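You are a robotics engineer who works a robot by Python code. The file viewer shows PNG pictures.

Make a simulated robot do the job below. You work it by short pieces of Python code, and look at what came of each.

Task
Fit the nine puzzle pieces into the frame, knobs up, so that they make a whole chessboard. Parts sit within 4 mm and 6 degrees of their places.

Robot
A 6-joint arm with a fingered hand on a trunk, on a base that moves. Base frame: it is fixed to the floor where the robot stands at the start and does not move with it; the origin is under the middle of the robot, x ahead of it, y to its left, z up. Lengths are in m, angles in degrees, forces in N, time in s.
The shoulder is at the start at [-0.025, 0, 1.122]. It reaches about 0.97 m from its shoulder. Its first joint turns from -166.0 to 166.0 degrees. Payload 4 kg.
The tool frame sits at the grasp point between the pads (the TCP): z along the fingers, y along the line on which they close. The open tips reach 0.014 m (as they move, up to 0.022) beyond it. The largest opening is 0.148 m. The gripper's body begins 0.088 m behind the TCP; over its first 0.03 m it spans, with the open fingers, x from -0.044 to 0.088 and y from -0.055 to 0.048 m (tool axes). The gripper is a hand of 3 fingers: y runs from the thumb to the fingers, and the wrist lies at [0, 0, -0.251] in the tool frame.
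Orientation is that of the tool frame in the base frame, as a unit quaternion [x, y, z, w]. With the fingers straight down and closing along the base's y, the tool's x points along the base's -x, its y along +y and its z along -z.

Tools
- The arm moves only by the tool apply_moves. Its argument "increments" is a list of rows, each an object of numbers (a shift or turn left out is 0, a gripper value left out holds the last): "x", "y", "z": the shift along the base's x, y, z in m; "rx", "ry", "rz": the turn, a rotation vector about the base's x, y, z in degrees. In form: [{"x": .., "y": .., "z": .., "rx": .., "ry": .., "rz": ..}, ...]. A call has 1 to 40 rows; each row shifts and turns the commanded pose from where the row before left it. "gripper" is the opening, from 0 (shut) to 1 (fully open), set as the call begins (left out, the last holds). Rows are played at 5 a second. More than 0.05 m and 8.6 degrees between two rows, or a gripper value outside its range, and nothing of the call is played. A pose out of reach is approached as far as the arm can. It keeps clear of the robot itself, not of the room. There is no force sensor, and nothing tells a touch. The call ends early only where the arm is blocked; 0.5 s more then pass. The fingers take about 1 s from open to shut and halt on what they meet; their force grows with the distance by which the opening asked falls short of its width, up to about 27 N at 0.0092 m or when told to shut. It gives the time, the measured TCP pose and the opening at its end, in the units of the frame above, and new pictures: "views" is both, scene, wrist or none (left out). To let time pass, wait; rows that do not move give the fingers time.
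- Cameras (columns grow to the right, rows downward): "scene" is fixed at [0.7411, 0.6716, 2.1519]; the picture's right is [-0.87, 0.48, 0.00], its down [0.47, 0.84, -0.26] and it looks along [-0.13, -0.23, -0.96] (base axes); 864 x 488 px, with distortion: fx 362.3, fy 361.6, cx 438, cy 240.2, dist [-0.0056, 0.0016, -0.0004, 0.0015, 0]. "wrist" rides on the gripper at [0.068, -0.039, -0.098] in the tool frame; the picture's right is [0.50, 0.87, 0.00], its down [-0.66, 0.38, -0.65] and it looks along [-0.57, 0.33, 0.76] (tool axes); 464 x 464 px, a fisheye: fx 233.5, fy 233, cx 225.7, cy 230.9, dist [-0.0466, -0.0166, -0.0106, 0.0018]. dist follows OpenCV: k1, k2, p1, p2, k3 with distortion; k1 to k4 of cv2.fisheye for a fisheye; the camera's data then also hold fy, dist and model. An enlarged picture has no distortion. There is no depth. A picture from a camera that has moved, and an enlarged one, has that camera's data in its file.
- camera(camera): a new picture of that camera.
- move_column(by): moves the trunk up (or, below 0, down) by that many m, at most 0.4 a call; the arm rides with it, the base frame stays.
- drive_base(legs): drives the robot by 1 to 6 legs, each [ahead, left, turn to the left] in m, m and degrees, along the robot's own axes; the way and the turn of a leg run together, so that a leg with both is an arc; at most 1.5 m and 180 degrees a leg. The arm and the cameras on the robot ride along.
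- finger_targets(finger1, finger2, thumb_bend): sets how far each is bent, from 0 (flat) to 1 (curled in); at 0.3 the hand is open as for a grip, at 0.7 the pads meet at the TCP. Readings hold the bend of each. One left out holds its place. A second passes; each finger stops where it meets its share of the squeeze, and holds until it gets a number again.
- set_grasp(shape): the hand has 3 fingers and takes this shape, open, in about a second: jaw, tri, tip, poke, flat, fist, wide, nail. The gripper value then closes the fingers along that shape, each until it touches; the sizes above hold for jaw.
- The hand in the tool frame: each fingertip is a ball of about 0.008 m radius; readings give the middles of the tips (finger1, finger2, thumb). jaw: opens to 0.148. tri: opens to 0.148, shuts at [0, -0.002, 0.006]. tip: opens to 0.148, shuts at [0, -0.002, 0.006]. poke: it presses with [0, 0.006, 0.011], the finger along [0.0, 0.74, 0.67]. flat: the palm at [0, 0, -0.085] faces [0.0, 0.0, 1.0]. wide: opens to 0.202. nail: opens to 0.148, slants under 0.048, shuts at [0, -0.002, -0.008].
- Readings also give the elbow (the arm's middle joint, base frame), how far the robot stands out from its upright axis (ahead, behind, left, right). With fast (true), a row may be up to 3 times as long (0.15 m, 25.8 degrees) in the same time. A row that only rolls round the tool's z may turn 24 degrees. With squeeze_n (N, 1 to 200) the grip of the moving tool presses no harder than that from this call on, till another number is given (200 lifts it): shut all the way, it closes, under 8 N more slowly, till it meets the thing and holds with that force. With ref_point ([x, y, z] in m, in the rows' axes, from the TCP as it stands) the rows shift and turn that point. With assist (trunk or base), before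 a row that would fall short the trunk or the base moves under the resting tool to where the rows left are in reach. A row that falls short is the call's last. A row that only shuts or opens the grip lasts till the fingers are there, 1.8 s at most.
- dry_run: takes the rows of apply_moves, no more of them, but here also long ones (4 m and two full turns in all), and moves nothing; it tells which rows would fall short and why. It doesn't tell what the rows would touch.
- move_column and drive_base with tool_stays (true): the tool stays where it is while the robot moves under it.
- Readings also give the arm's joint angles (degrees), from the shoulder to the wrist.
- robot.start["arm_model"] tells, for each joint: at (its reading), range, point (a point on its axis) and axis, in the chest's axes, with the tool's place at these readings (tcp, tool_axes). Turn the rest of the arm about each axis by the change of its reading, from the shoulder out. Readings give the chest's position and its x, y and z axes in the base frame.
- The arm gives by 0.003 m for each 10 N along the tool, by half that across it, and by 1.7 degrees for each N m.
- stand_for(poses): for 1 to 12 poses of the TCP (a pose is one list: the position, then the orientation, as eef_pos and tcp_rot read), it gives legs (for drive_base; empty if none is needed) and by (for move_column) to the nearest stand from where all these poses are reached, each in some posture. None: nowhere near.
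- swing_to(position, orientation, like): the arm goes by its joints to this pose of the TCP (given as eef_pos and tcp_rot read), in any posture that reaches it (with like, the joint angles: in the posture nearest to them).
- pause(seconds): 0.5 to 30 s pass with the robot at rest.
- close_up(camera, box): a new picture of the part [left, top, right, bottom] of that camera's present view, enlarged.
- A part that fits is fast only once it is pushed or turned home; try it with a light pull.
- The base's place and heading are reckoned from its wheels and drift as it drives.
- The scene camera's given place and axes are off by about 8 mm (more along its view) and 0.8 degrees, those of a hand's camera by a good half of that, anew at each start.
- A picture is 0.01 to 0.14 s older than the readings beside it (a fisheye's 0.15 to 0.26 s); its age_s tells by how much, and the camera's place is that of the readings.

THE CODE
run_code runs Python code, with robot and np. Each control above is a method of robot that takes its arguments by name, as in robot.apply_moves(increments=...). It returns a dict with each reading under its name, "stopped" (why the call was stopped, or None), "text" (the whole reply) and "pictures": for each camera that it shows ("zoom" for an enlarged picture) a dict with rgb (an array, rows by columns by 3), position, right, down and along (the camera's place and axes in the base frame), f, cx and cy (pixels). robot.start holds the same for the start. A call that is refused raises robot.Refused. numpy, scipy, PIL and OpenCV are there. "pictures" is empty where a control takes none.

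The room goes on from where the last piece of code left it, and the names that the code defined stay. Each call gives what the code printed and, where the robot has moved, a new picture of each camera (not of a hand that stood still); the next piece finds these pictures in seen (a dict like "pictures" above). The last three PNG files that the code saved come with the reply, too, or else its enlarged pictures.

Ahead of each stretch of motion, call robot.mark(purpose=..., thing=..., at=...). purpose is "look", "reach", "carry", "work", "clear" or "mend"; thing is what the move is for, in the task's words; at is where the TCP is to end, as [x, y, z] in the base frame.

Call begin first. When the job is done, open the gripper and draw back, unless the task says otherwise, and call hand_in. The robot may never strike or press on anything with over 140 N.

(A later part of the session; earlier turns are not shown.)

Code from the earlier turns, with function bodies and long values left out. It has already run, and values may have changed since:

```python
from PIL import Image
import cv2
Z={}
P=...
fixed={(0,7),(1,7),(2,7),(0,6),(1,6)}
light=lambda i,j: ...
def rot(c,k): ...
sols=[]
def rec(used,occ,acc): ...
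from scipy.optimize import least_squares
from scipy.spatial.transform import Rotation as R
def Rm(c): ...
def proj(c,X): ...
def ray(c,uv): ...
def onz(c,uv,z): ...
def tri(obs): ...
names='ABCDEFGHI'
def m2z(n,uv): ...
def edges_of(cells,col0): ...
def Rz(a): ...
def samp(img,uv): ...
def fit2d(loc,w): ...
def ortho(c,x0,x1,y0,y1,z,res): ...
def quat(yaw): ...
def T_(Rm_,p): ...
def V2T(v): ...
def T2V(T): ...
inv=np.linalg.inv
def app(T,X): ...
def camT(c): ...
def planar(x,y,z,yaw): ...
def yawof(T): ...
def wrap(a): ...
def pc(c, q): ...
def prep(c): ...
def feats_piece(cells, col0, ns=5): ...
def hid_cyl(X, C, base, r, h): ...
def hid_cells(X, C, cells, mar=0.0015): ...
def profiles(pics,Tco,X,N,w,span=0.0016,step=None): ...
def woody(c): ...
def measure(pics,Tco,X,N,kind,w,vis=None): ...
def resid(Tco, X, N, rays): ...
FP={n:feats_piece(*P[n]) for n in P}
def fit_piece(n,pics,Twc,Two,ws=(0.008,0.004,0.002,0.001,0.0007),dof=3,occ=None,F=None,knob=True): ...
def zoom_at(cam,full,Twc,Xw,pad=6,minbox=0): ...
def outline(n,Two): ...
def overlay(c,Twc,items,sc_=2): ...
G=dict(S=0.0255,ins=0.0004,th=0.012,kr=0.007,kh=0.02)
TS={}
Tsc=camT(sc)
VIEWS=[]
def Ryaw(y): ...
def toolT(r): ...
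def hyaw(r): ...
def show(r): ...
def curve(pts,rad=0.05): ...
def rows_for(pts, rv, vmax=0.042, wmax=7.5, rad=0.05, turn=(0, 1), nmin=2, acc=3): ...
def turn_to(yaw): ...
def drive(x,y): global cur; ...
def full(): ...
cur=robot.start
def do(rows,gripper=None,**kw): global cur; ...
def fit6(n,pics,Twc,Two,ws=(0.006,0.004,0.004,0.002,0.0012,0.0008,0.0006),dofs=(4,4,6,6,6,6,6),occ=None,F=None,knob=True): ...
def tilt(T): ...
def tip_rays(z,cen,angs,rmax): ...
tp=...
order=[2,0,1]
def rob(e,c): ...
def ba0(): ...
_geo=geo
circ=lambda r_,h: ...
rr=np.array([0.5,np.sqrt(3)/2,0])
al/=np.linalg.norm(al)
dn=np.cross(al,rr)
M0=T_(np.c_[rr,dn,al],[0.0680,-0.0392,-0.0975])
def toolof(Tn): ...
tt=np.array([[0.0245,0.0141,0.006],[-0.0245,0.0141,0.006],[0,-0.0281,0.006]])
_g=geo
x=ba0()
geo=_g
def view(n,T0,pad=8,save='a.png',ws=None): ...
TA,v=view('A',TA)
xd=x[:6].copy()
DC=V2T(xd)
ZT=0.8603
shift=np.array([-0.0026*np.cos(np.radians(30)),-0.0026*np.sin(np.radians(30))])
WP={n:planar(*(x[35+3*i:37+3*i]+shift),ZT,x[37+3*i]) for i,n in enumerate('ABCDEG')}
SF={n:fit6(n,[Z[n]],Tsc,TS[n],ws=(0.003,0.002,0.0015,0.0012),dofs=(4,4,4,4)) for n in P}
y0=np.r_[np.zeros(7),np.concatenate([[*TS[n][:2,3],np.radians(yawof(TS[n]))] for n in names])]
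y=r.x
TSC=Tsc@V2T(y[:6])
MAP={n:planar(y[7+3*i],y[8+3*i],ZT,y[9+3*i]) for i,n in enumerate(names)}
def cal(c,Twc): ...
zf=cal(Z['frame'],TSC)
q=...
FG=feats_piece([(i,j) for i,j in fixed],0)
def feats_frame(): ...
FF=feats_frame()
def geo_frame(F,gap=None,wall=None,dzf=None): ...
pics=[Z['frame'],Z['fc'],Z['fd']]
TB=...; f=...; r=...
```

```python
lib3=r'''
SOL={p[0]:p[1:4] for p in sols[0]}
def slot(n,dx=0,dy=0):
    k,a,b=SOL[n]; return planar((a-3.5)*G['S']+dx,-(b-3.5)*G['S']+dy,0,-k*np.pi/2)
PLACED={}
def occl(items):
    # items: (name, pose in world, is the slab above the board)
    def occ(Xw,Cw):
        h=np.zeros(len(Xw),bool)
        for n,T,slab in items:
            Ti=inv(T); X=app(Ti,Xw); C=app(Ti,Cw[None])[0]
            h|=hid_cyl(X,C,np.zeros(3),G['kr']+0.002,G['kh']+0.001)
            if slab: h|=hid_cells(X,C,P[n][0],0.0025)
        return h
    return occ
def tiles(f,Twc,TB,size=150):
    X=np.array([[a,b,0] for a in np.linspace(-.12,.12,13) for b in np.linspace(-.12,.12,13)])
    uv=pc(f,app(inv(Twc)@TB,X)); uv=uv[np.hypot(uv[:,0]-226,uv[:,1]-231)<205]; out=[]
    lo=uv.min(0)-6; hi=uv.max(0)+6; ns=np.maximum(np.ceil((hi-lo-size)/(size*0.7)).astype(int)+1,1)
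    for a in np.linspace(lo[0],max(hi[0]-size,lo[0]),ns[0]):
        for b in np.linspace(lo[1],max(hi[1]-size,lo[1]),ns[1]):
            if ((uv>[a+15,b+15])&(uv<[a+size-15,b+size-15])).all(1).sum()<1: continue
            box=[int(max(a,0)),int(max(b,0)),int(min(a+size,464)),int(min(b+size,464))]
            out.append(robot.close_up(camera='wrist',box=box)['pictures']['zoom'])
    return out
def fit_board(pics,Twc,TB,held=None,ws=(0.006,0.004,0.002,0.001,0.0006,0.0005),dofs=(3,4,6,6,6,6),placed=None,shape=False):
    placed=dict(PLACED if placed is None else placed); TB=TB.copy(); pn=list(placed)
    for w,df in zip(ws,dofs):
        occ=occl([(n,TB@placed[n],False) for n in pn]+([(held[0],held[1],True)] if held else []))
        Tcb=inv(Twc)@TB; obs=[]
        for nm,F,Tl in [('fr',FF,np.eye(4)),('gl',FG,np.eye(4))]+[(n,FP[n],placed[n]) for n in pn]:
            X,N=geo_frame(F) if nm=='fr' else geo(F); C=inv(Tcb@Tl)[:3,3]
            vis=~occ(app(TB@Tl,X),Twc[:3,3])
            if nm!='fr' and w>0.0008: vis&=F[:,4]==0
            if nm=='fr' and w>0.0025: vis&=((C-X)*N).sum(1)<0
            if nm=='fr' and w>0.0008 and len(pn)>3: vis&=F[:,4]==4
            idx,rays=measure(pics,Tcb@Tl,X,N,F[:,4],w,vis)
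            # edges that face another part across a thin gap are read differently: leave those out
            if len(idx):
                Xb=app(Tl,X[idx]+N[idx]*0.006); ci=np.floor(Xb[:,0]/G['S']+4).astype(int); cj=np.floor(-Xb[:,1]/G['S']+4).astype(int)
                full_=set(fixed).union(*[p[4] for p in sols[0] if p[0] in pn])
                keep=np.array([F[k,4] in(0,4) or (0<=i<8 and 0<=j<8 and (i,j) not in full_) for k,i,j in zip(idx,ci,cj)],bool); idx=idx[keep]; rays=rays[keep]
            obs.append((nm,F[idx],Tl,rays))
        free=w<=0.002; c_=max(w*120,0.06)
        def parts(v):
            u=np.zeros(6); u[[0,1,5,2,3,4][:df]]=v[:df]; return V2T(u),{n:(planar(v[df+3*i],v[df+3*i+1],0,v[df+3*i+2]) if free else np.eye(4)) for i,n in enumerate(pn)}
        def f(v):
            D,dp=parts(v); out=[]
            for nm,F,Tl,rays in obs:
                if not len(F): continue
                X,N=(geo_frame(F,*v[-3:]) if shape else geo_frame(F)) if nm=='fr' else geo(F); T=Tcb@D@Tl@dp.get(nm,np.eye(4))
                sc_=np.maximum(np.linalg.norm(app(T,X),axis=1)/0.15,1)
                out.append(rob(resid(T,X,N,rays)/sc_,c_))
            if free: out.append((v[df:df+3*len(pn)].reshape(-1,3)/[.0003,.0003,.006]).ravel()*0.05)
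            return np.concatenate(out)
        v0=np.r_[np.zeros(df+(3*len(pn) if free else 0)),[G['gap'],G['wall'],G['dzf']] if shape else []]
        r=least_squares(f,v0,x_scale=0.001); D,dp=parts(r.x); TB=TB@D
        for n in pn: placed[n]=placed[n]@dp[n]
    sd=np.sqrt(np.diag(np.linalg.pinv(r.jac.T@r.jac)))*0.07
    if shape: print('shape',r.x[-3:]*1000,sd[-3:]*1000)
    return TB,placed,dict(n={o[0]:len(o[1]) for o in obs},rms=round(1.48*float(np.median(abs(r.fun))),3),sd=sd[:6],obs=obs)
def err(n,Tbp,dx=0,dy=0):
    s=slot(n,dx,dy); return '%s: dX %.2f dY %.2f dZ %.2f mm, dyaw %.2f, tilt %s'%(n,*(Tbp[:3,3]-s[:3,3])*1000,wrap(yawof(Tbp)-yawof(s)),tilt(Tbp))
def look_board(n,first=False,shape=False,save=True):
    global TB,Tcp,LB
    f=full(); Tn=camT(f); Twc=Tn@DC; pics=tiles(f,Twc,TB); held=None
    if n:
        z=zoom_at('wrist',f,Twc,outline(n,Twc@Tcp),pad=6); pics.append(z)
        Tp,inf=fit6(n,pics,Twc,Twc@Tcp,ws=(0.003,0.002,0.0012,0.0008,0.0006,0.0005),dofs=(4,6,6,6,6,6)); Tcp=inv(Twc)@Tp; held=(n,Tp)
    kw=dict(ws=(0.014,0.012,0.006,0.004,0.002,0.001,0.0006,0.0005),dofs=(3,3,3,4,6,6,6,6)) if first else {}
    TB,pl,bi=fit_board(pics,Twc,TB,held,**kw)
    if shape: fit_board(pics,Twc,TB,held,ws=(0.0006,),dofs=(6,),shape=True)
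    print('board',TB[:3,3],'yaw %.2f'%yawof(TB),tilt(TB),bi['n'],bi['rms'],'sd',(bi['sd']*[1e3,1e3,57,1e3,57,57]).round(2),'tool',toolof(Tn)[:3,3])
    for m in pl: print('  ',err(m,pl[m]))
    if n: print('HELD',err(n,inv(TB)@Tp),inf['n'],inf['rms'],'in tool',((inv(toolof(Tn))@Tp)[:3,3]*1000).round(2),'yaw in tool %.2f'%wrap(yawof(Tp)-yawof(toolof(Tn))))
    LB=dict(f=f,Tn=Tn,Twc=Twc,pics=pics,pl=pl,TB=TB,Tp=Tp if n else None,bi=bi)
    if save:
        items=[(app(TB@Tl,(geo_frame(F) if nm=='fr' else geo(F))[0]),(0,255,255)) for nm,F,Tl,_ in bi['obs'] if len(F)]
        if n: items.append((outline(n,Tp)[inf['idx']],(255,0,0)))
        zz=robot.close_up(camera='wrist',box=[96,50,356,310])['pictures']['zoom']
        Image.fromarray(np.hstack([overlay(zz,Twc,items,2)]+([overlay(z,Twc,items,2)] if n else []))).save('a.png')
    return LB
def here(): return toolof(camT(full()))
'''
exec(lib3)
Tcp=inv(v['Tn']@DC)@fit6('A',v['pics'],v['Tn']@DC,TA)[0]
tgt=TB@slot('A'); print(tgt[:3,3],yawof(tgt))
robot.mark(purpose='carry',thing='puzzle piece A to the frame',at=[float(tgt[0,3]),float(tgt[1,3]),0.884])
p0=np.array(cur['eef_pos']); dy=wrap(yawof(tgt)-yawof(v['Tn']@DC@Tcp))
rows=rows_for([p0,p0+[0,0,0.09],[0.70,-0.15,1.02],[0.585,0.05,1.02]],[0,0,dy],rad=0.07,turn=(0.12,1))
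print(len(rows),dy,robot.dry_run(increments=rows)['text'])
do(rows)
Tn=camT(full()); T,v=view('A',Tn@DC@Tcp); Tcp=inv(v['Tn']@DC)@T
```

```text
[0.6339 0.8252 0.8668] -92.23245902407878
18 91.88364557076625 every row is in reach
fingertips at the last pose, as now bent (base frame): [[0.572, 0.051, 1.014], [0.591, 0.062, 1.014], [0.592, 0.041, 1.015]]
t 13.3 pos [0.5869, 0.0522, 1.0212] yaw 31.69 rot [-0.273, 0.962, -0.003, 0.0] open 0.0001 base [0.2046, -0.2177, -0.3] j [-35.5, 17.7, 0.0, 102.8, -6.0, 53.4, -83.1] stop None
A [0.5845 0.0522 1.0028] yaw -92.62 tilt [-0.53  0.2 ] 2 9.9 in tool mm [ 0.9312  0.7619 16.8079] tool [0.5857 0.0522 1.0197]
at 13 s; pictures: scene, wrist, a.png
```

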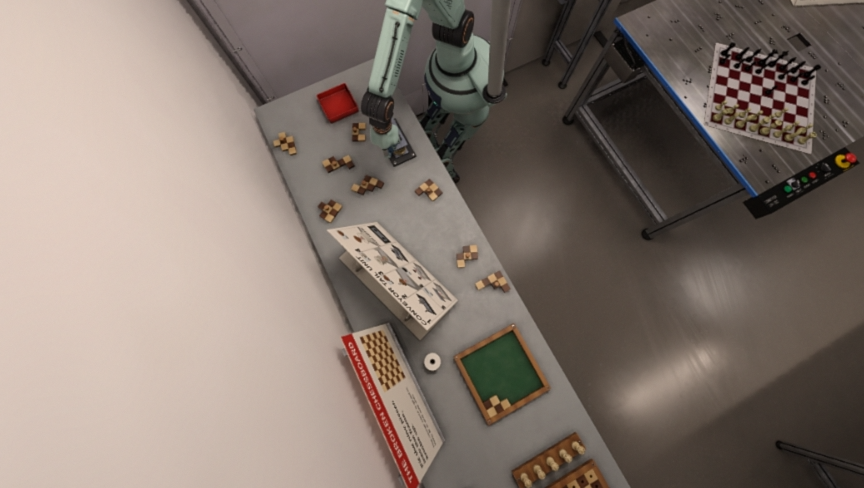

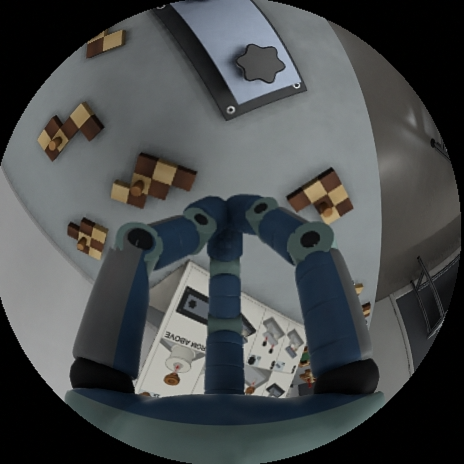

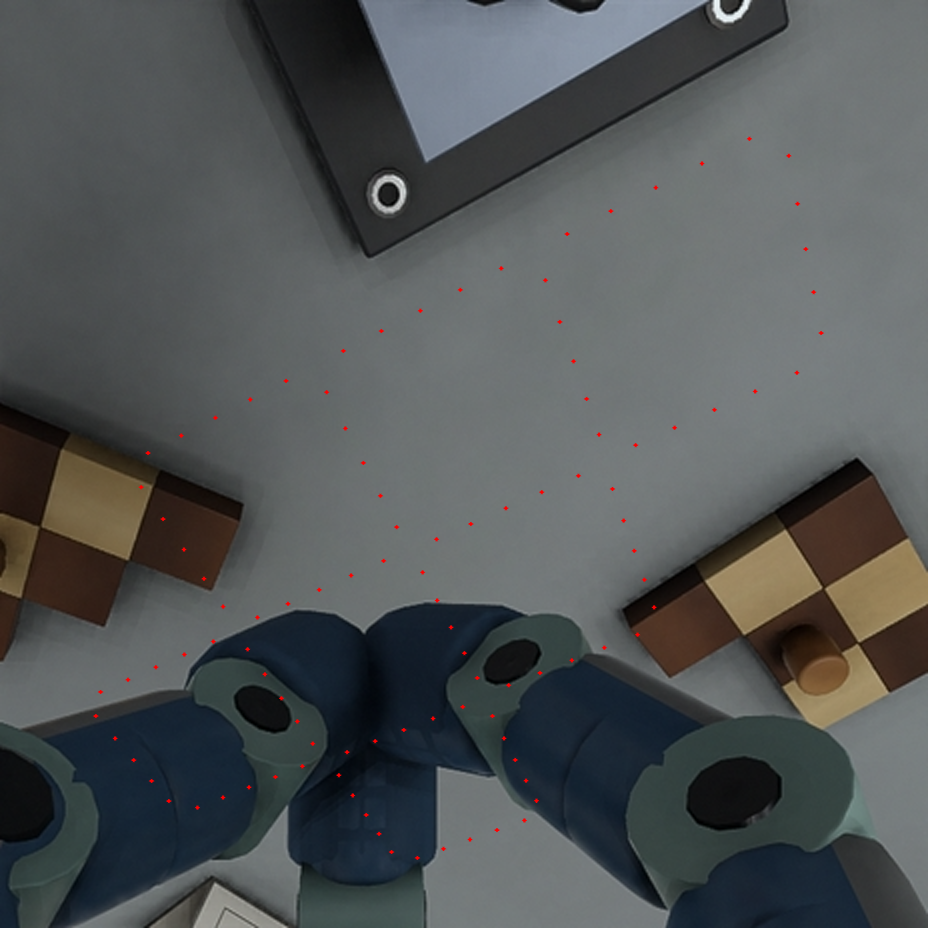

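```python
print(cur['text'])
zA=robot.close_up(camera='scene',box=[245,103,325,183])['pictures']['zoom']
f=full(); Twc=camT(f)@DC; ims=[]
for n in 'FDEG':
    z=zoom_at('wrist',f,Twc,app(MAP[n],np.array([[0,0,0.01],[0,0,0.011]])),pad=10,minbox=40)
    T,inf=fit6(n,[zoom_at('wrist',f,Twc,outline(n,MAP[n]))],Twc,MAP[n]); print(n,T[:3,3],yawof(T),tilt(T),inf['n'],inf['rms'],z['f'])
    ims.append(cv2.resize(z['rgb'],None,fx=1.5,fy=1.5,interpolation=cv2.INTER_CUBIC))
Image.fromarray(np.clip(np.vstack([np.hstack(ims[:2]),np.hstack(ims[2:])])*1.5,0,255).astype(np.uint8)).save('a.png')
Image.fromarray(cv2.resize(zA['rgb'][50:430,200:680],None,fx=2,fy=2,interpolation=cv2.INTER_CUBIC)).save('b.png')
```

```text
time: 13.3
eef_pos: [0.5869, 0.0522, 1.0212]
tcp_rot: [-0.273, 0.962, -0.003, 0.0]
opening: 0.0001
shape: jaw
bend: [0.7, 0.7, 0.7]
fingertips: [[0.0063, 0.0042, 0.0055], [-0.0061, 0.0049, 0.0079], [0.0005, -0.0053, 0.0054]]
joint angles: [-35.5, 17.7, 0.0, 102.8, -6.0, 53.4, -83.1]
elbow: [0.349, -0.1309, 1.4494]
joints allow a turn about the tool's z of: [250.0, -80.0]
trunk travel left (down, up): [-0.272, 0.045]
robot x, y, heading: [0.2046, -0.2177, -0.3]
stands out: [0.438, 0.28, 0.35, 0.26]
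chest position: [0.1508, -0.2146, 1.1266]
chest axes: [[0.9908, -0.0046, -0.1351], [0.0047, 1.0, 0.0], [0.1351, -0.0007, 0.9908]]
F [ 0.6063 -0.0793  0.8594] 119.16604770652576 [0. 0.] 0 9.9 1533.5
D [ 0.5737 -0.0829  0.8592] -179.2512292293576 [0. 0.] 0 9.9 786.8
E [0.7087 0.0495 0.8593] 126.30231151720568 [0.23 0.07] 94 0.03 1730.9
G [0.5086 0.1974 0.8596] 101.60700865191572 [0.11 0.16] 90 0.026 1730.9
at 13 s; pictures: a.png, b.png
```

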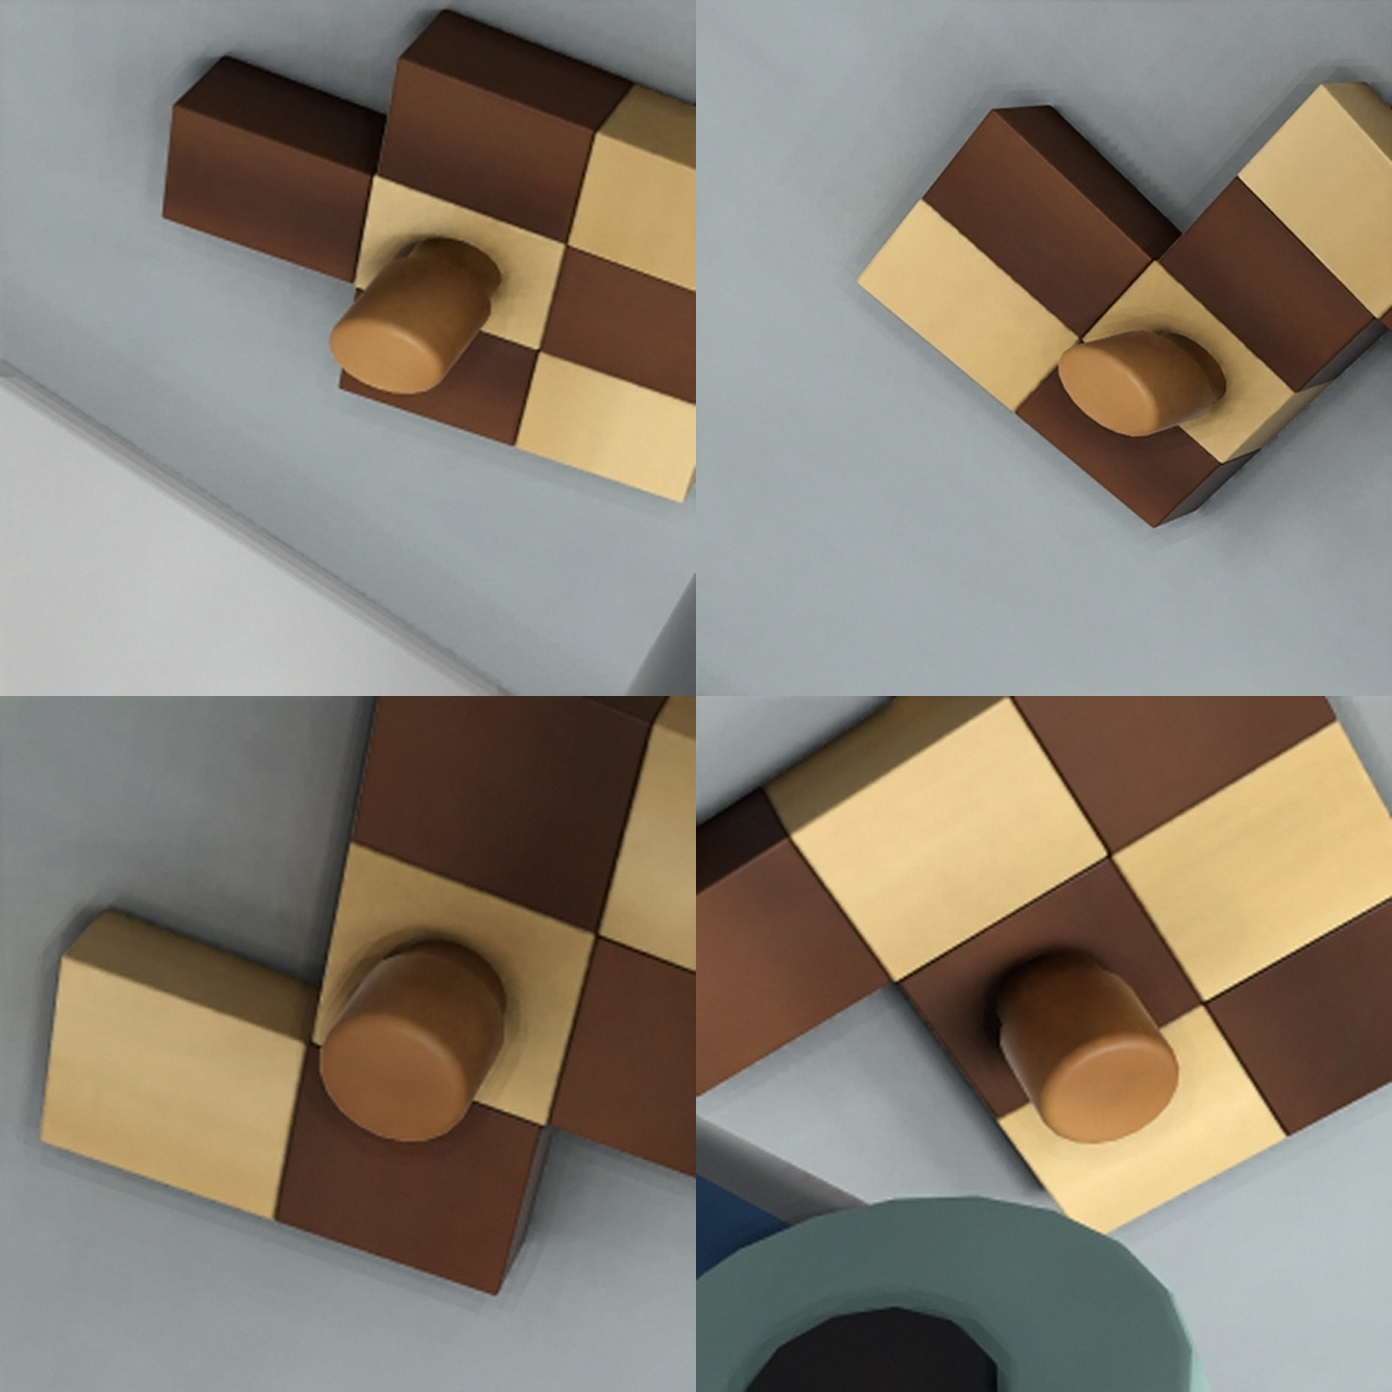

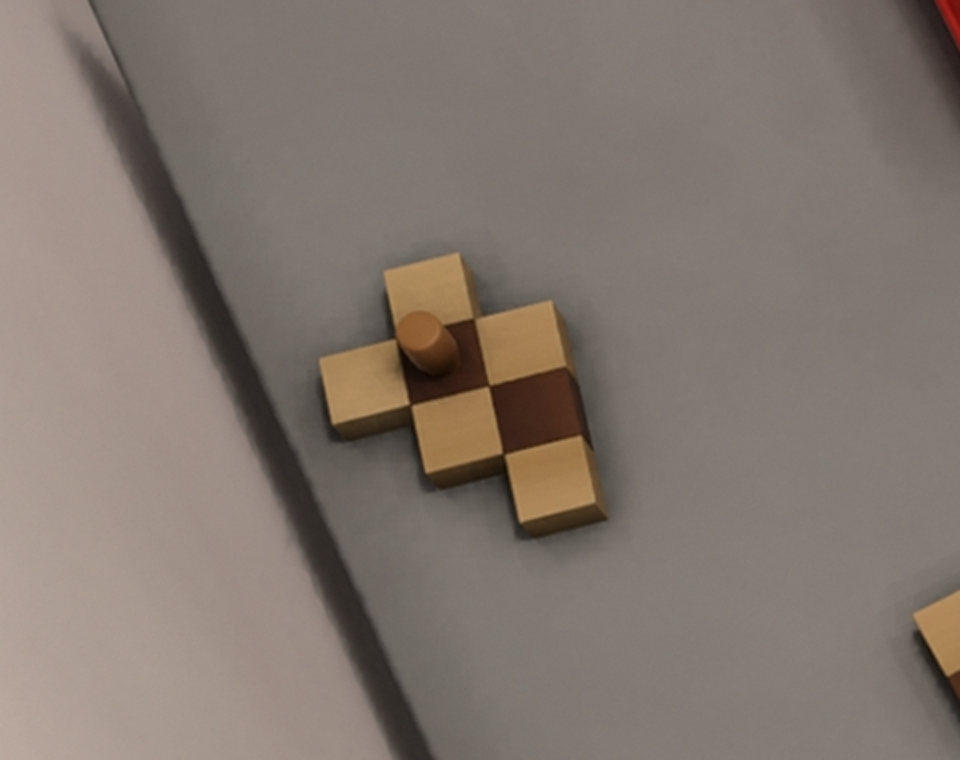

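```python
def fitfar(n,pics,Twc,T0,last=6):
    return fit6(n,pics,Twc,T0,ws=(0.011,0.011,0.006,0.004,0.002,0.0012,0.0008,0.0007),dofs=(2,3,3,3,4,last,last,last))
def z2(uv): return ((uv[0]-0.5)/2+200,(uv[1]-0.5)/2+50)
l=[((-1.5,-.5),(319,359)),((1.5,-.5),(552,301)),((.5,.5),(490,386)),((.5,1.5),(504,454)),((-.5,.5),(411,405))]
p,e=fit2d(np.array([(a[0],-a[1]) for a,b in l]),onz(cal(zA,TSC),[z2(b) for a,b in l],ZT))
A2,inf=fit6('A',[zA],TSC,planar(p[0],p[1],ZT,p[2]),ws=(0.002,0.0015,0.001),dofs=(3,3,3)); print(A2[:3,3],yawof(A2),inf['n'],inf['rms'])
v=dict(Tn=camT(f),stand=1,pics=[],fits={},r=cur)
for n in 'DEFG':
    z=zoom_at('wrist',f,Twc,outline(n,MAP[n]),minbox=60); v['pics'].append(z)
    v['fits'][n]=fitfar(n,[z],Twc,MAP[n]); T,inf=v['fits'][n]; print(n,T[:3,3],yawof(T),tilt(T),inf['n'],inf['rms'],(T[:3,3]-MAP[n][:3,3])*1000)
VIEWS.append(v)
def ba1():
    ns=sorted({n for v in VIEWS for n in v['fits']}); nv=len(VIEWS)
    x0=np.r_[T2V(DC),0.026,0.00045,-0.00014,ZT,np.zeros(6*nv),np.concatenate([[*MAP[n][:2,3],np.radians(yawof(MAP[n]))] for n in ns])]
    D0=T2V(DC)
    def f(x):
        out=[(x[:3]-D0[:3])/0.001,x[3:6]/0.01,[(x[6]-0.026)/0.00001]]; D=V2T(x[:6])
        for i,v in enumerate(VIEWS):
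            e=x[10+6*i:16+6*i]; out.append(e/([.005,.005,.0007,.002,.002,.005] if v['stand']==0 else [.0007,.0007,.0007,.002,.002,.002]))
            Tc=v['Tn']@D; Tc=T_(R.from_rotvec(e[3:]).as_matrix()@Tc[:3,:3],Tc[:3,3]+e[:3])
            for n,(T,inf) in v['fits'].items():
                k=10+6*nv+3*ns.index(n); X,N=_geo(FP[n][inf['idx']],x[6],x[7],x[8])
                out.append(rob(resid(inv(Tc)@planar(x[k],x[k+1],x[9],x[k+2]),X,N,inf['rays']),0.15)/0.2)
        return np.concatenate(out)
    r=least_squares(f,x0,x_scale=0.001)
    print('cam d',r.x[:3]*1000,np.degrees(r.x[3:6]),'S,ins,bias',r.x[6:9]*1000,'ZT',r.x[9]); print(r.x[10:10+6*nv].reshape(-1,6)*1000)
    out={}
    for i,n in enumerate(ns): k=10+6*nv+3*i; print(n,r.x[k:k+2],np.degrees(r.x[k+2])); out[n]=planar(r.x[k],r.x[k+1],r.x[9],r.x[k+2])
    return r.x,out
x1,WP1=ba1()
p0=np.array(cur['eef_pos'])
for fw in (0,0.03,0.045):
  for tl in (0,8):
    d=A2[:3,3]+[-fw,0,0.07]-p0
    print(fw,tl,robot.dry_run(increments=[{'x':d[0],'y':d[1],'z':d[2],'rz':-90},{'ry':-tl},{'z':-0.052}])['text'][:200].replace('\n',' '))
```

```text
[ 0.9104 -0.2759  0.8603] 166.75268289937657 97 0.089
D [ 0.7704 -0.0802  0.8596] -179.26694804935087 [ 0.22 -0.11] 86 0.07 [-6.1218 -0.9101 -0.6722]
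E [0.7087 0.0495 0.8594] 126.31726424824085 [0.26 0.07] 93 0.033 [-5.5074 -0.5119 -0.9349]
F [0.8746 0.0702 0.859 ] 119.11060131633653 [ 0.08 -0.02] 86 0.039 [-5.3304 -0.7887 -1.291 ]
G [0.5086 0.1974 0.8596] 101.60840251978085 [0.1  0.17] 90 0.027 [-5.23    0.2166 -0.7109]
cam d [-0.0117 -1.9426  3.434 ] [0.4267 0.2213 0.229 ] S,ins,bias [25.9982  0.4497 -0.1399] ZT 0.8600435210039354
[[-3.9031  3.8454  0.3877 -0.1587 -0.6437 -2.1408]
 [ 0.0959 -0.8056 -0.8711 -0.1527  1.5715 -0.8862]
 [ 0.0603  0.3093  0.1789  0.4962 -0.5647 -0.2247]
 [-0.4026 -0.0883 -0.3425 -0.1152  0.1138 -0.0719]
 [ 0.3308  0.508   0.653   0.1577 -0.7079  1.4939]]
A [ 0.8514 -0.3146] 176.97326975224684
B [ 0.5023 -0.2295] 113.44481555839059
C [ 0.6399 -0.1727] 152.33996093601291
D [ 0.7733 -0.0779] -178.59180774432554
E [0.7096 0.0511] 126.95523558068781
F [0.8753 0.0738] 119.79317661057588
G [0.5077 0.1968] 102.2908748932528
0 0 would fall short: row 1, 2, 3 (row 1: the arm is stretched; short by 0.012 m and 2.0 degrees; no clear posture reaches the last pose from here; it does with the base 0.1 m ahead and 0.0 to the left; i
0 8 would fall short: row 1 (row 1: the arm is stretched; short by 0.012 m and 2.0 degrees; another posture of the arm reaches the last pose; with assist the robot looks for a place from which the rows ar
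0.03 0 every row is in reach fingertips at the last pose, as now bent (base frame): [[0.879, -0.27, 0.872], [0.886, -0.28, 0.871], [0.875, -0.28, 0.872]]
0.03 8 every row is in reach fingertips at the last pose, as now bent (base frame): [[0.88, -0.27, 0.872], [0.886, -0.28, 0.872], [0.876, -0.28, 0.871]]
0.045 0 every row is in reach fingertips at the last pose, as now bent (base frame): [[0.864, -0.27, 0.872], [0.871, -0.28, 0.871], [0.86, -0.28, 0.872]]
0.045 8 every row is in reach fingertips at the last pose, as now bent (base frame): [[0.865, -0.27, 0.872], [0.871, -0.28, 0.872], [0.861, -0.28, 0.871]]
at 13 s; pictures: scene, wrist, 113_zoom.png, 114_zoom.png, 115_zoom.png
```

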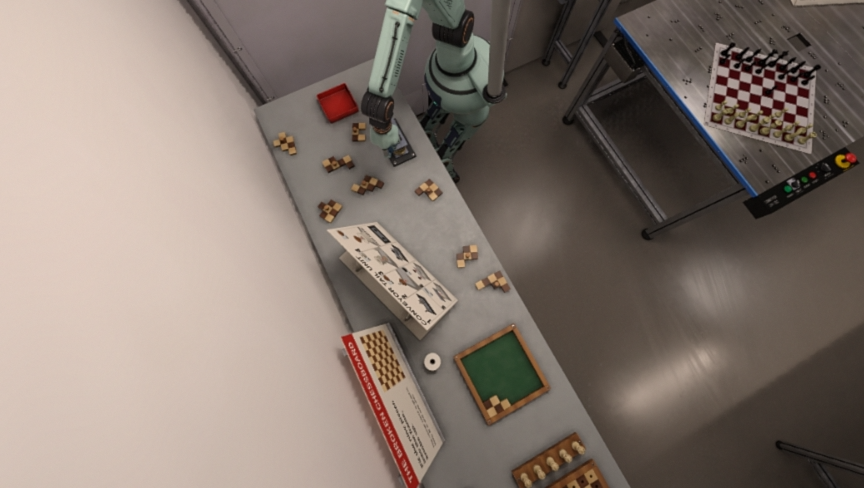

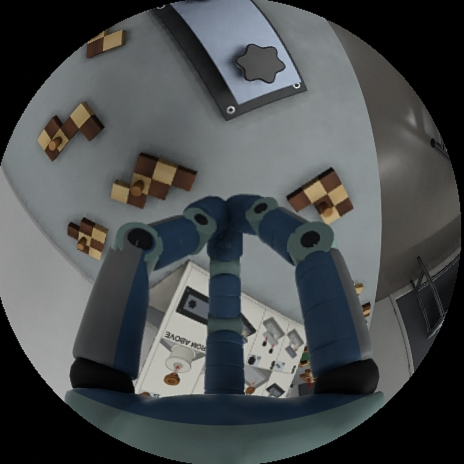

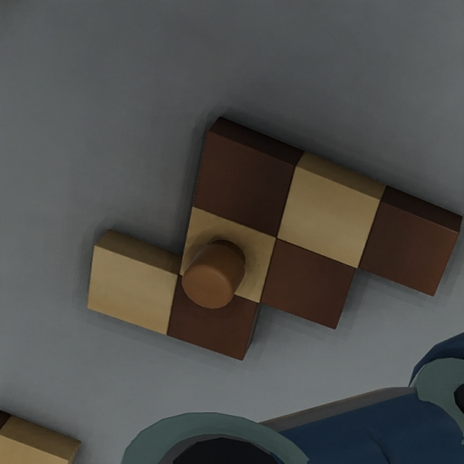

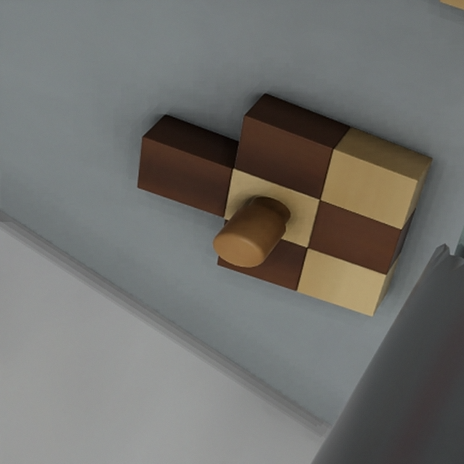

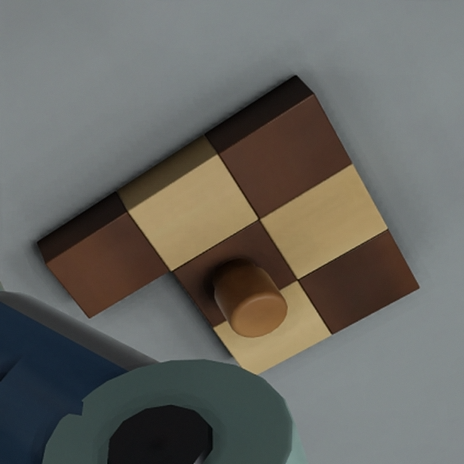

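```python
DC=V2T(x1[:6]); ZT=float(x1[9])
# carry the scene map over to the refined one
ns=list(WP1); a_=np.array([MAP[n][:2,3] for n in ns]); b_=np.array([WP1[n][:2,3] for n in ns])
r=least_squares(lambda u:(a_@Rz(u[2])[:2,:2].T+u[:2]-b_).ravel(),[0,0,0]); CORR=planar(r.x[0],r.x[1],0,r.x[2]); print(r.x,np.abs(r.fun).max())
TSC=CORR@TSC; MAP={n:CORR@MAP[n] for n in MAP}; MAP['A']=CORR@A2; TB=CORR@TB; TB0=TB.copy(); print(MAP['A'][:3,3],TB[:3,3],yawof(TB))
g=MAP['A'][:3,3]
robot.mark(purpose='mend',thing='puzzle piece A, which slipped out of the fingers',at=[float(g[0]),float(g[1]),0.878])
drive(0.243,-0.23)
rows=rows_for([cur['eef_pos'],[g[0]-0.02,g[1]+0.02,0.975],[g[0],g[1],0.915]],[0,0,-70-hyaw(cur)],rad=0.07,turn=(0,0.9))
print(len(rows),robot.dry_run(increments=rows)['text'])
```

```text
[-0.004  -0.0063  0.01  ] 0.0007087475195876047
[ 0.9091 -0.273   0.8603] [0.6106 0.8906 0.8668] 178.3411429690392
t 16.2 pos [0.6112, 0.0448, 1.0207] yaw 31.69 rot [-0.273, 0.962, -0.003, 0.0] open 0.0001 base [0.2302, -0.2235, -0.4] j [-35.5, 17.7, 0.0, 102.8, -5.9, 53.4, -83.1] stop stopped in leg 1: the robot was blocked (the scanner: something stands in the base's way); the commanded pose is now the measured one
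19 every row is in reach
fingertips at the last pose, as now bent (base frame): [[0.91, -0.266, 0.909], [0.915, -0.277, 0.908], [0.904, -0.274, 0.909]]
at 16 s; pictures: scene, wrist
```

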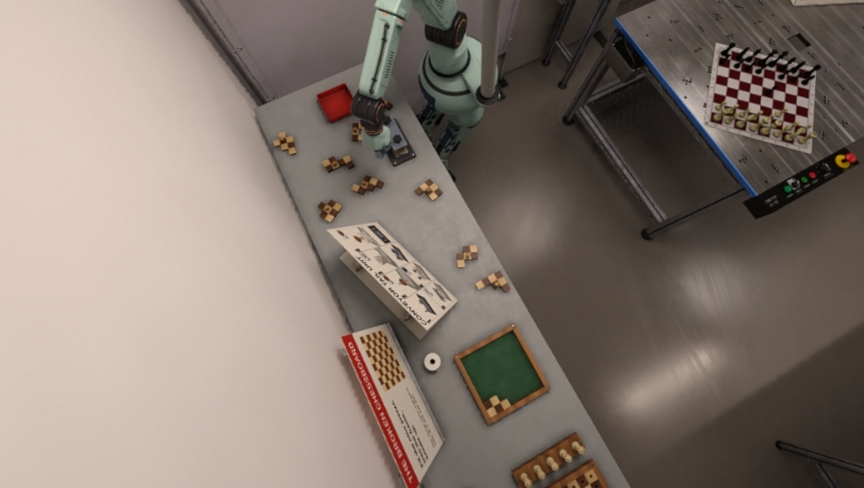

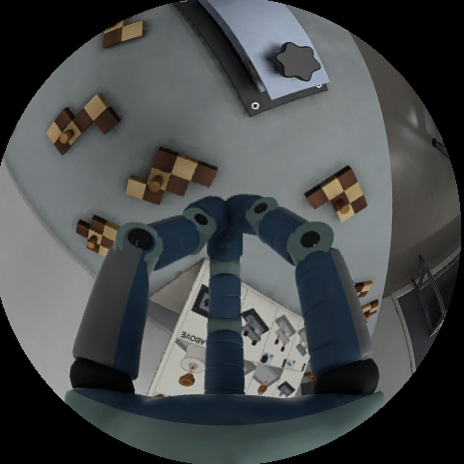

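```python
def relocal(ns,apply=True):
    global MAP,TB
    f=full(); Twc=camT(f)@DC; a_=[];b_=[]
    for n in ns:
        z=zoom_at('wrist',f,Twc,outline(n,MAP[n]),minbox=60,pad=12); T,inf=fitfar(n,[z],Twc,MAP[n],4)
        print(n,'off mm',((T[:3,3]-MAP[n][:3,3])*1000).round(1),'dyaw %.2f'%wrap(yawof(T)-yawof(MAP[n])),inf['n'],inf['rms'])
        if inf['n']>45 and inf['rms']<0.15: a_.append(MAP[n][:2,3]); b_.append(T[:2,3])
    if apply and a_:
        d=np.mean(np.array(b_)-a_,0); C=planar(d[0],d[1],0,0); MAP={n:C@MAP[n] for n in MAP}; TB=C@TB
relocal('DEFG')
g=MAP['A'][:3,3]
rows=rows_for([cur['eef_pos'],[g[0]-0.02,g[1]+0.02,0.97],[g[0],g[1],0.912]],[0,0,-70-hyaw(cur)],rad=0.07,turn=(0,0.9))
print(len(rows),robot.dry_run(increments=rows)['text'])
do(rows,gripper=0.24)
TA,v=view('A',MAP['A'])
```

```text
D off mm [-1.1 -0.7 -0.1] dyaw 0.20 91 0.07
E off mm [-1.2 -0.5 -0.9] dyaw 0.16 101 0.046
F off mm [-1.4  0.  -0.8] dyaw 0.28 73 0.054
G off mm [-2.  -0.4 -1.8] dyaw 0.20 96 0.059
19 every row is in reach
fingertips at the last pose, as now bent (base frame): [[0.91, -0.266, 0.906], [0.914, -0.278, 0.905], [0.903, -0.275, 0.906]]
t 20.4 pos [0.9096, -0.2729, 0.9119] yaw -70.21 rot [0.575, 0.818, -0.003, -0.001] open 0.0351 base [0.2302, -0.2235, -0.4] j [3.8, 61.3, 0.0, 36.8, 0.3, 74.3, -24.1] stop None
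A [ 0.9099 -0.2732  0.8618] yaw 167.44 tilt [-0.12  0.15] 80 0.032 in tool mm [-0.1609  2.2583 50.482 ] tool [ 0.9078 -0.2736  0.9123]
at 20 s; pictures: scene, wrist, a.png
```

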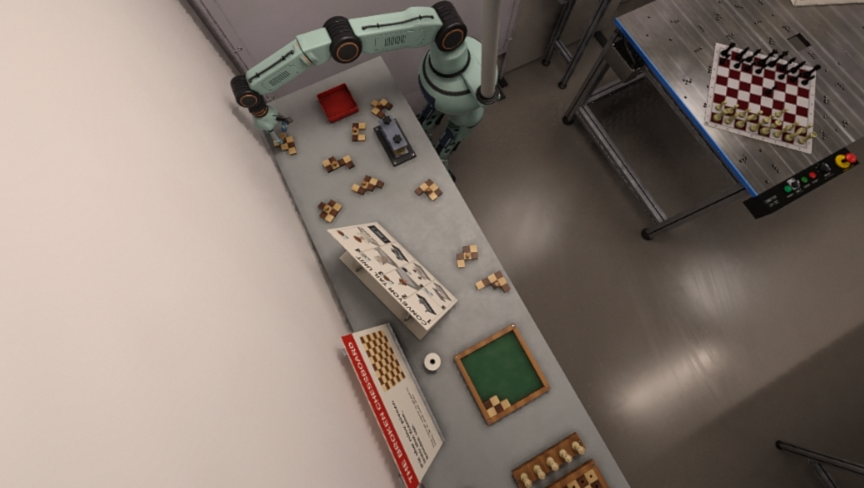

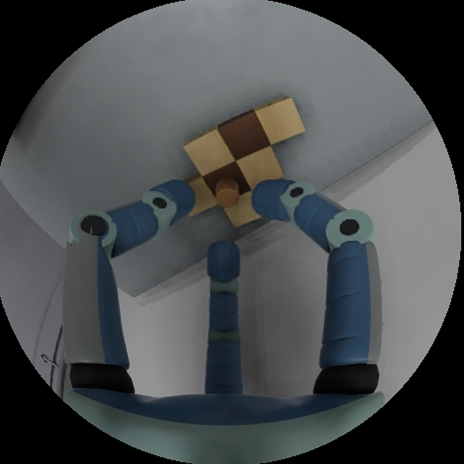

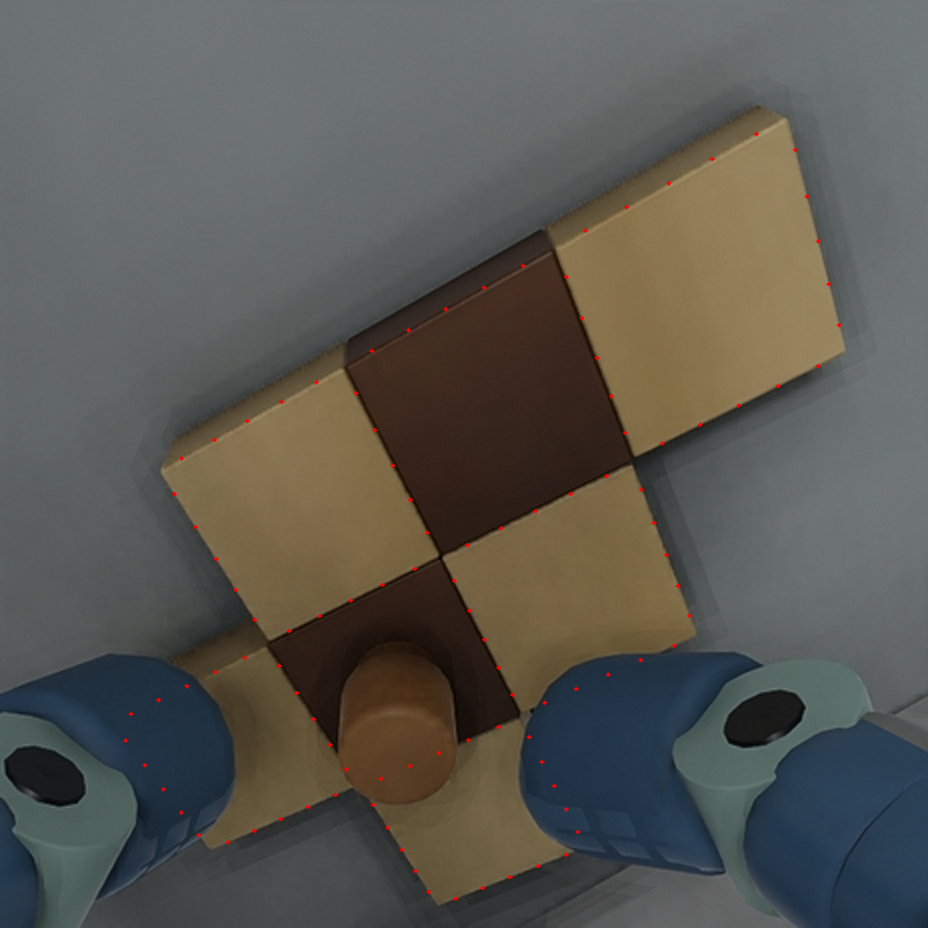

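```python
d=TA[:3,3]+[0,0,0.018]-toolof(v['Tn'])[:3,3]
do(rows_for([np.zeros(3),d],[0,0,0],vmax=0.014,acc=2))
TA,v=view('A',TA,save=None)
do([{'z':0}],gripper=0.081); print(cur['fingertips'],cur['bend'])
TA,v=view('A',TA)
```

```text
t 21.6 pos [0.9092, -0.2735, 0.8789] yaw -70.05 rot [0.574, 0.819, -0.003, 0.0] open 0.0351 base [0.2302, -0.2235, -0.4] j [3.8, 64.1, 0.0, 36.5, 0.3, 71.8, -24.1] stop None
A [ 0.9092 -0.2717  0.8597] yaw 167.45 tilt [ 0.09 -0.09] 73 0.04 in tool mm [ 1.3879 -0.2221 18.6959] tool [ 0.9099 -0.2729  0.8784]
t 23.3 pos [0.9092, -0.2732, 0.8787] yaw -70.05 rot [0.574, 0.819, -0.003, 0.0] open 0.0158 base [0.2302, -0.2235, -0.4] j [3.8, 64.1, 0.0, 36.6, 0.3, 71.8, -24.1] stop None
[[0.0112, 0.0078, 0.0045], [-0.0101, 0.0058, 0.0036], [-0.0005, -0.0131, 0.0036]] [0.68, 0.69, 0.66]
A [ 0.9093 -0.2727  0.8608] yaw 164.50 tilt [-0.38  0.61] 59 0.049 in tool mm [ 0.116  -0.3968 17.3192] tool [ 0.9098 -0.2726  0.8782]
at 23 s; pictures: scene, wrist, a.png
```

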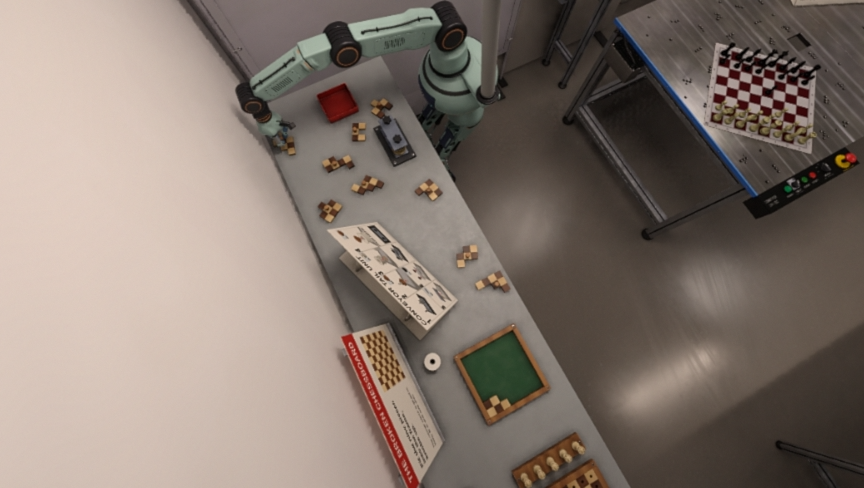

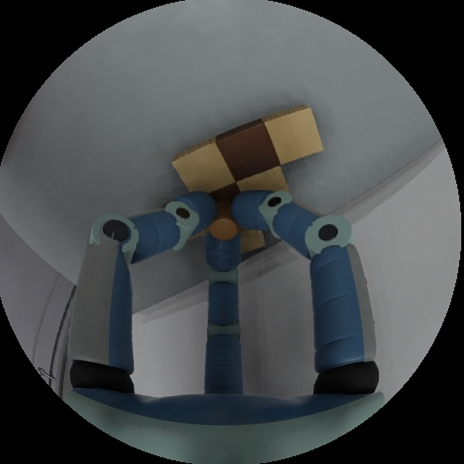

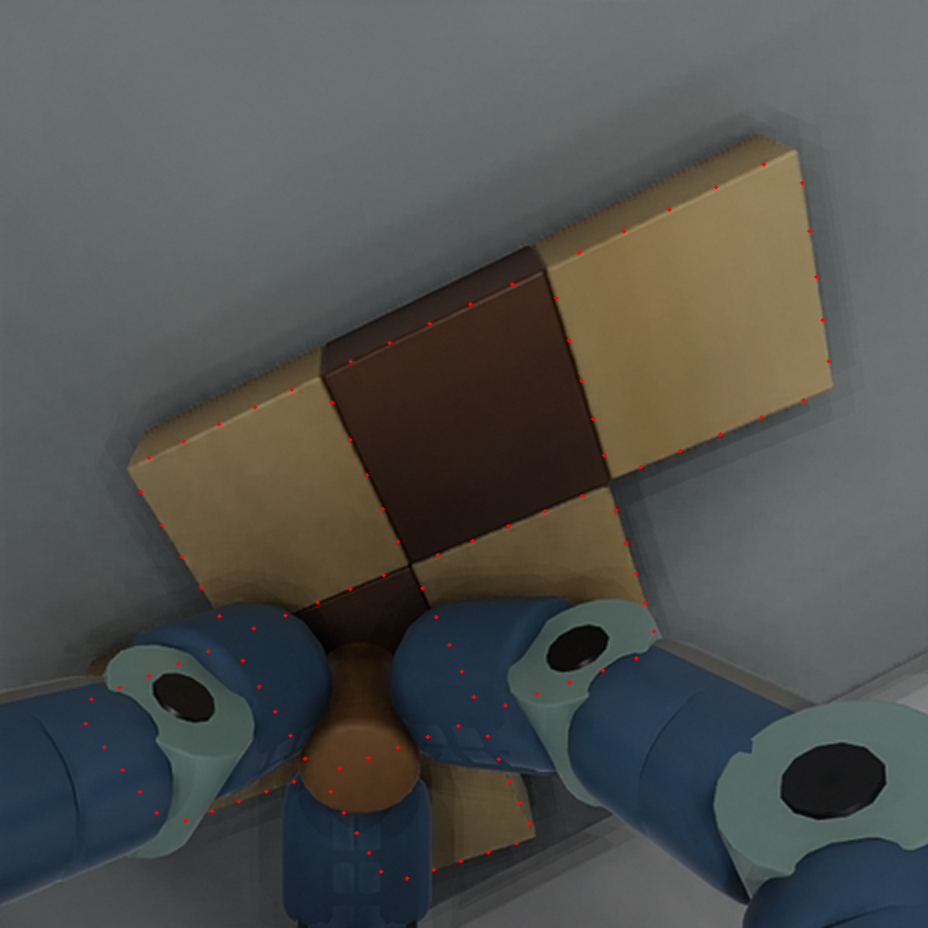

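```python
def inhand(n,save='a.png'):
    global Tcp
    f=full(); Tn=camT(f); Twc=Tn@DC
    z=zoom_at('wrist',f,Twc,outline(n,Twc@Tcp),pad=8,minbox=60)
    T,inf=fit6(n,[z],Twc,Twc@Tcp)
    if inf['n']>25 and inf['rms']<0.2: Tcp=inv(Twc)@T
    Tt=inv(toolof(Tn))@T
    print(n,'in tool mm',(Tt[:3,3]*1000).round(2),'yaw in tool %.2f'%wrap(yawof(T)-yawof(toolof(Tn))),'tilt in tool',np.degrees(Tt[:2,2]).round(2),'world',T[:3,3],'%.2f'%yawof(T),tilt(T),inf['n'],inf['rms'])
    if save: Image.fromarray(overlay(z,Twc,[(outline(n,T),(255,0,0))],2)).save(save)
    return T,inf
Tcp=inv(v['Tn']@DC)@TA; inhand('A',None)
robot.mark(purpose='carry',thing='puzzle piece A to the frame',at=[0.622,0.825,0.884])
do([{'z':0.003},{'z':0.006},{'z':0.007},{'z':0.004}]); print(cur['fingertips'],cur['bend'])
T,inf=inhand('A')
```

```text
A in tool mm [ 0.14 -0.42 17.33] yaw in tool 54.45 tilt in tool [ 0.7  -0.35] world [ 0.9093 -0.2727  0.8608] 164.48 [-0.34  0.64] 58 0.054
t 24.6 pos [0.9096, -0.2733, 0.8994] yaw -70.05 rot [0.574, 0.819, -0.003, 0.0] open 0.0157 base [0.2302, -0.2235, -0.4] j [3.8, 62.3, 0.0, 36.9, 0.3, 73.2, -24.0] stop None
[[0.0114, 0.0067, 0.0045], [-0.0101, 0.0058, 0.0036], [0.0001, -0.0129, 0.0053]] [0.68, 0.69, 0.66]
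A in tool mm [ 0.04 -0.35 17.54] yaw in tool 53.60 tilt in tool [ 0.7  -1.37] world [ 0.9087 -0.2718  0.881 ] 163.55 [-1.38  0.37] 56 0.036
at 25 s; pictures: scene, wrist, a.png
```

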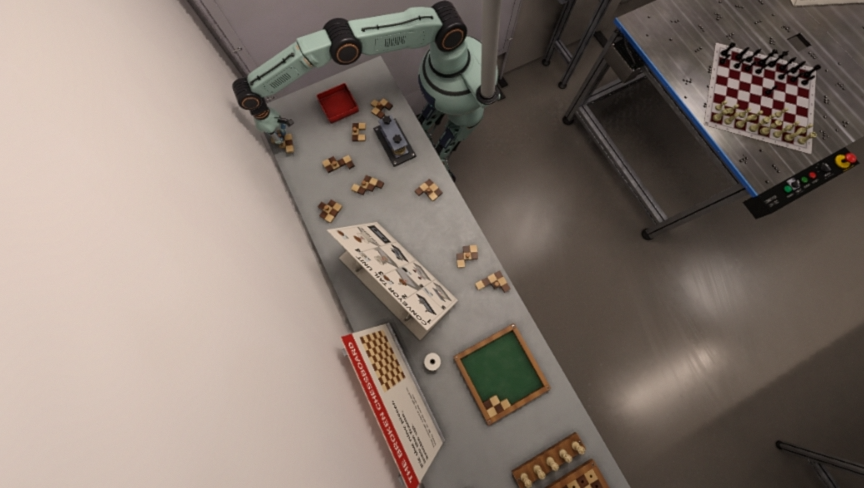

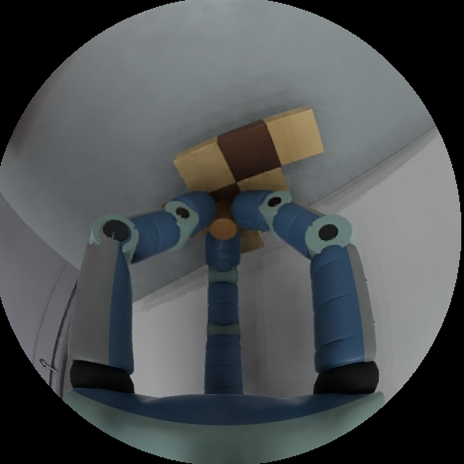

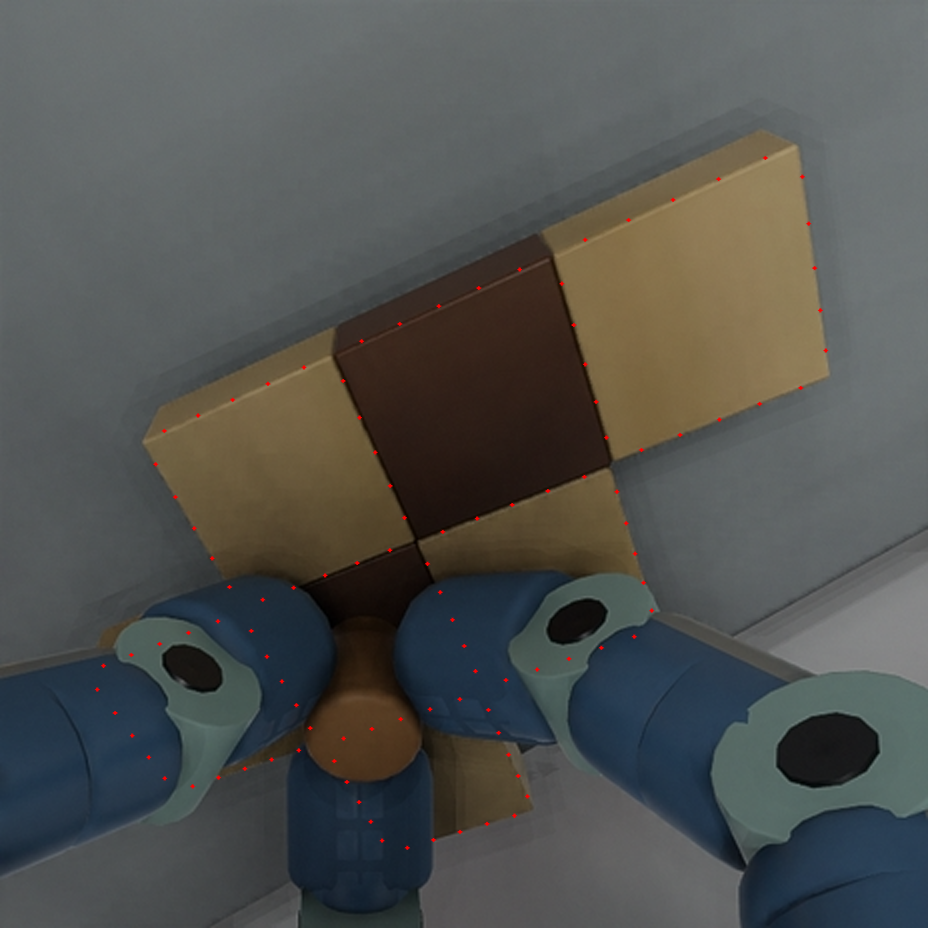

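```python
cur=robot.pause(seconds=2); show(cur); print(cur['fingertips'],cur['bend'])
T,inf=inhand('A',None)
```

```text
t 26.6 pos [0.9095, -0.2733, 0.8992] yaw -70.05 rot [0.574, 0.819, -0.003, 0.0] open 0.0162 base [0.2302, -0.2235, -0.4] j [3.8, 62.3, 0.0, 36.9, 0.3, 73.2, -24.0] stop None
[[0.0121, 0.0076, 0.0045], [-0.0101, 0.0058, 0.0036], [0.0001, -0.0129, 0.0053]] [0.68, 0.69, 0.66]
A in tool mm [ 0.14 -0.55 17.5 ] yaw in tool 54.52 tilt in tool [ 0.84 -0.73] world [ 0.9083 -0.2717  0.8809] 164.46 [-0.81  0.72] 56 0.042
at 27 s; pictures: scene, wrist, 151_zoom.png
```

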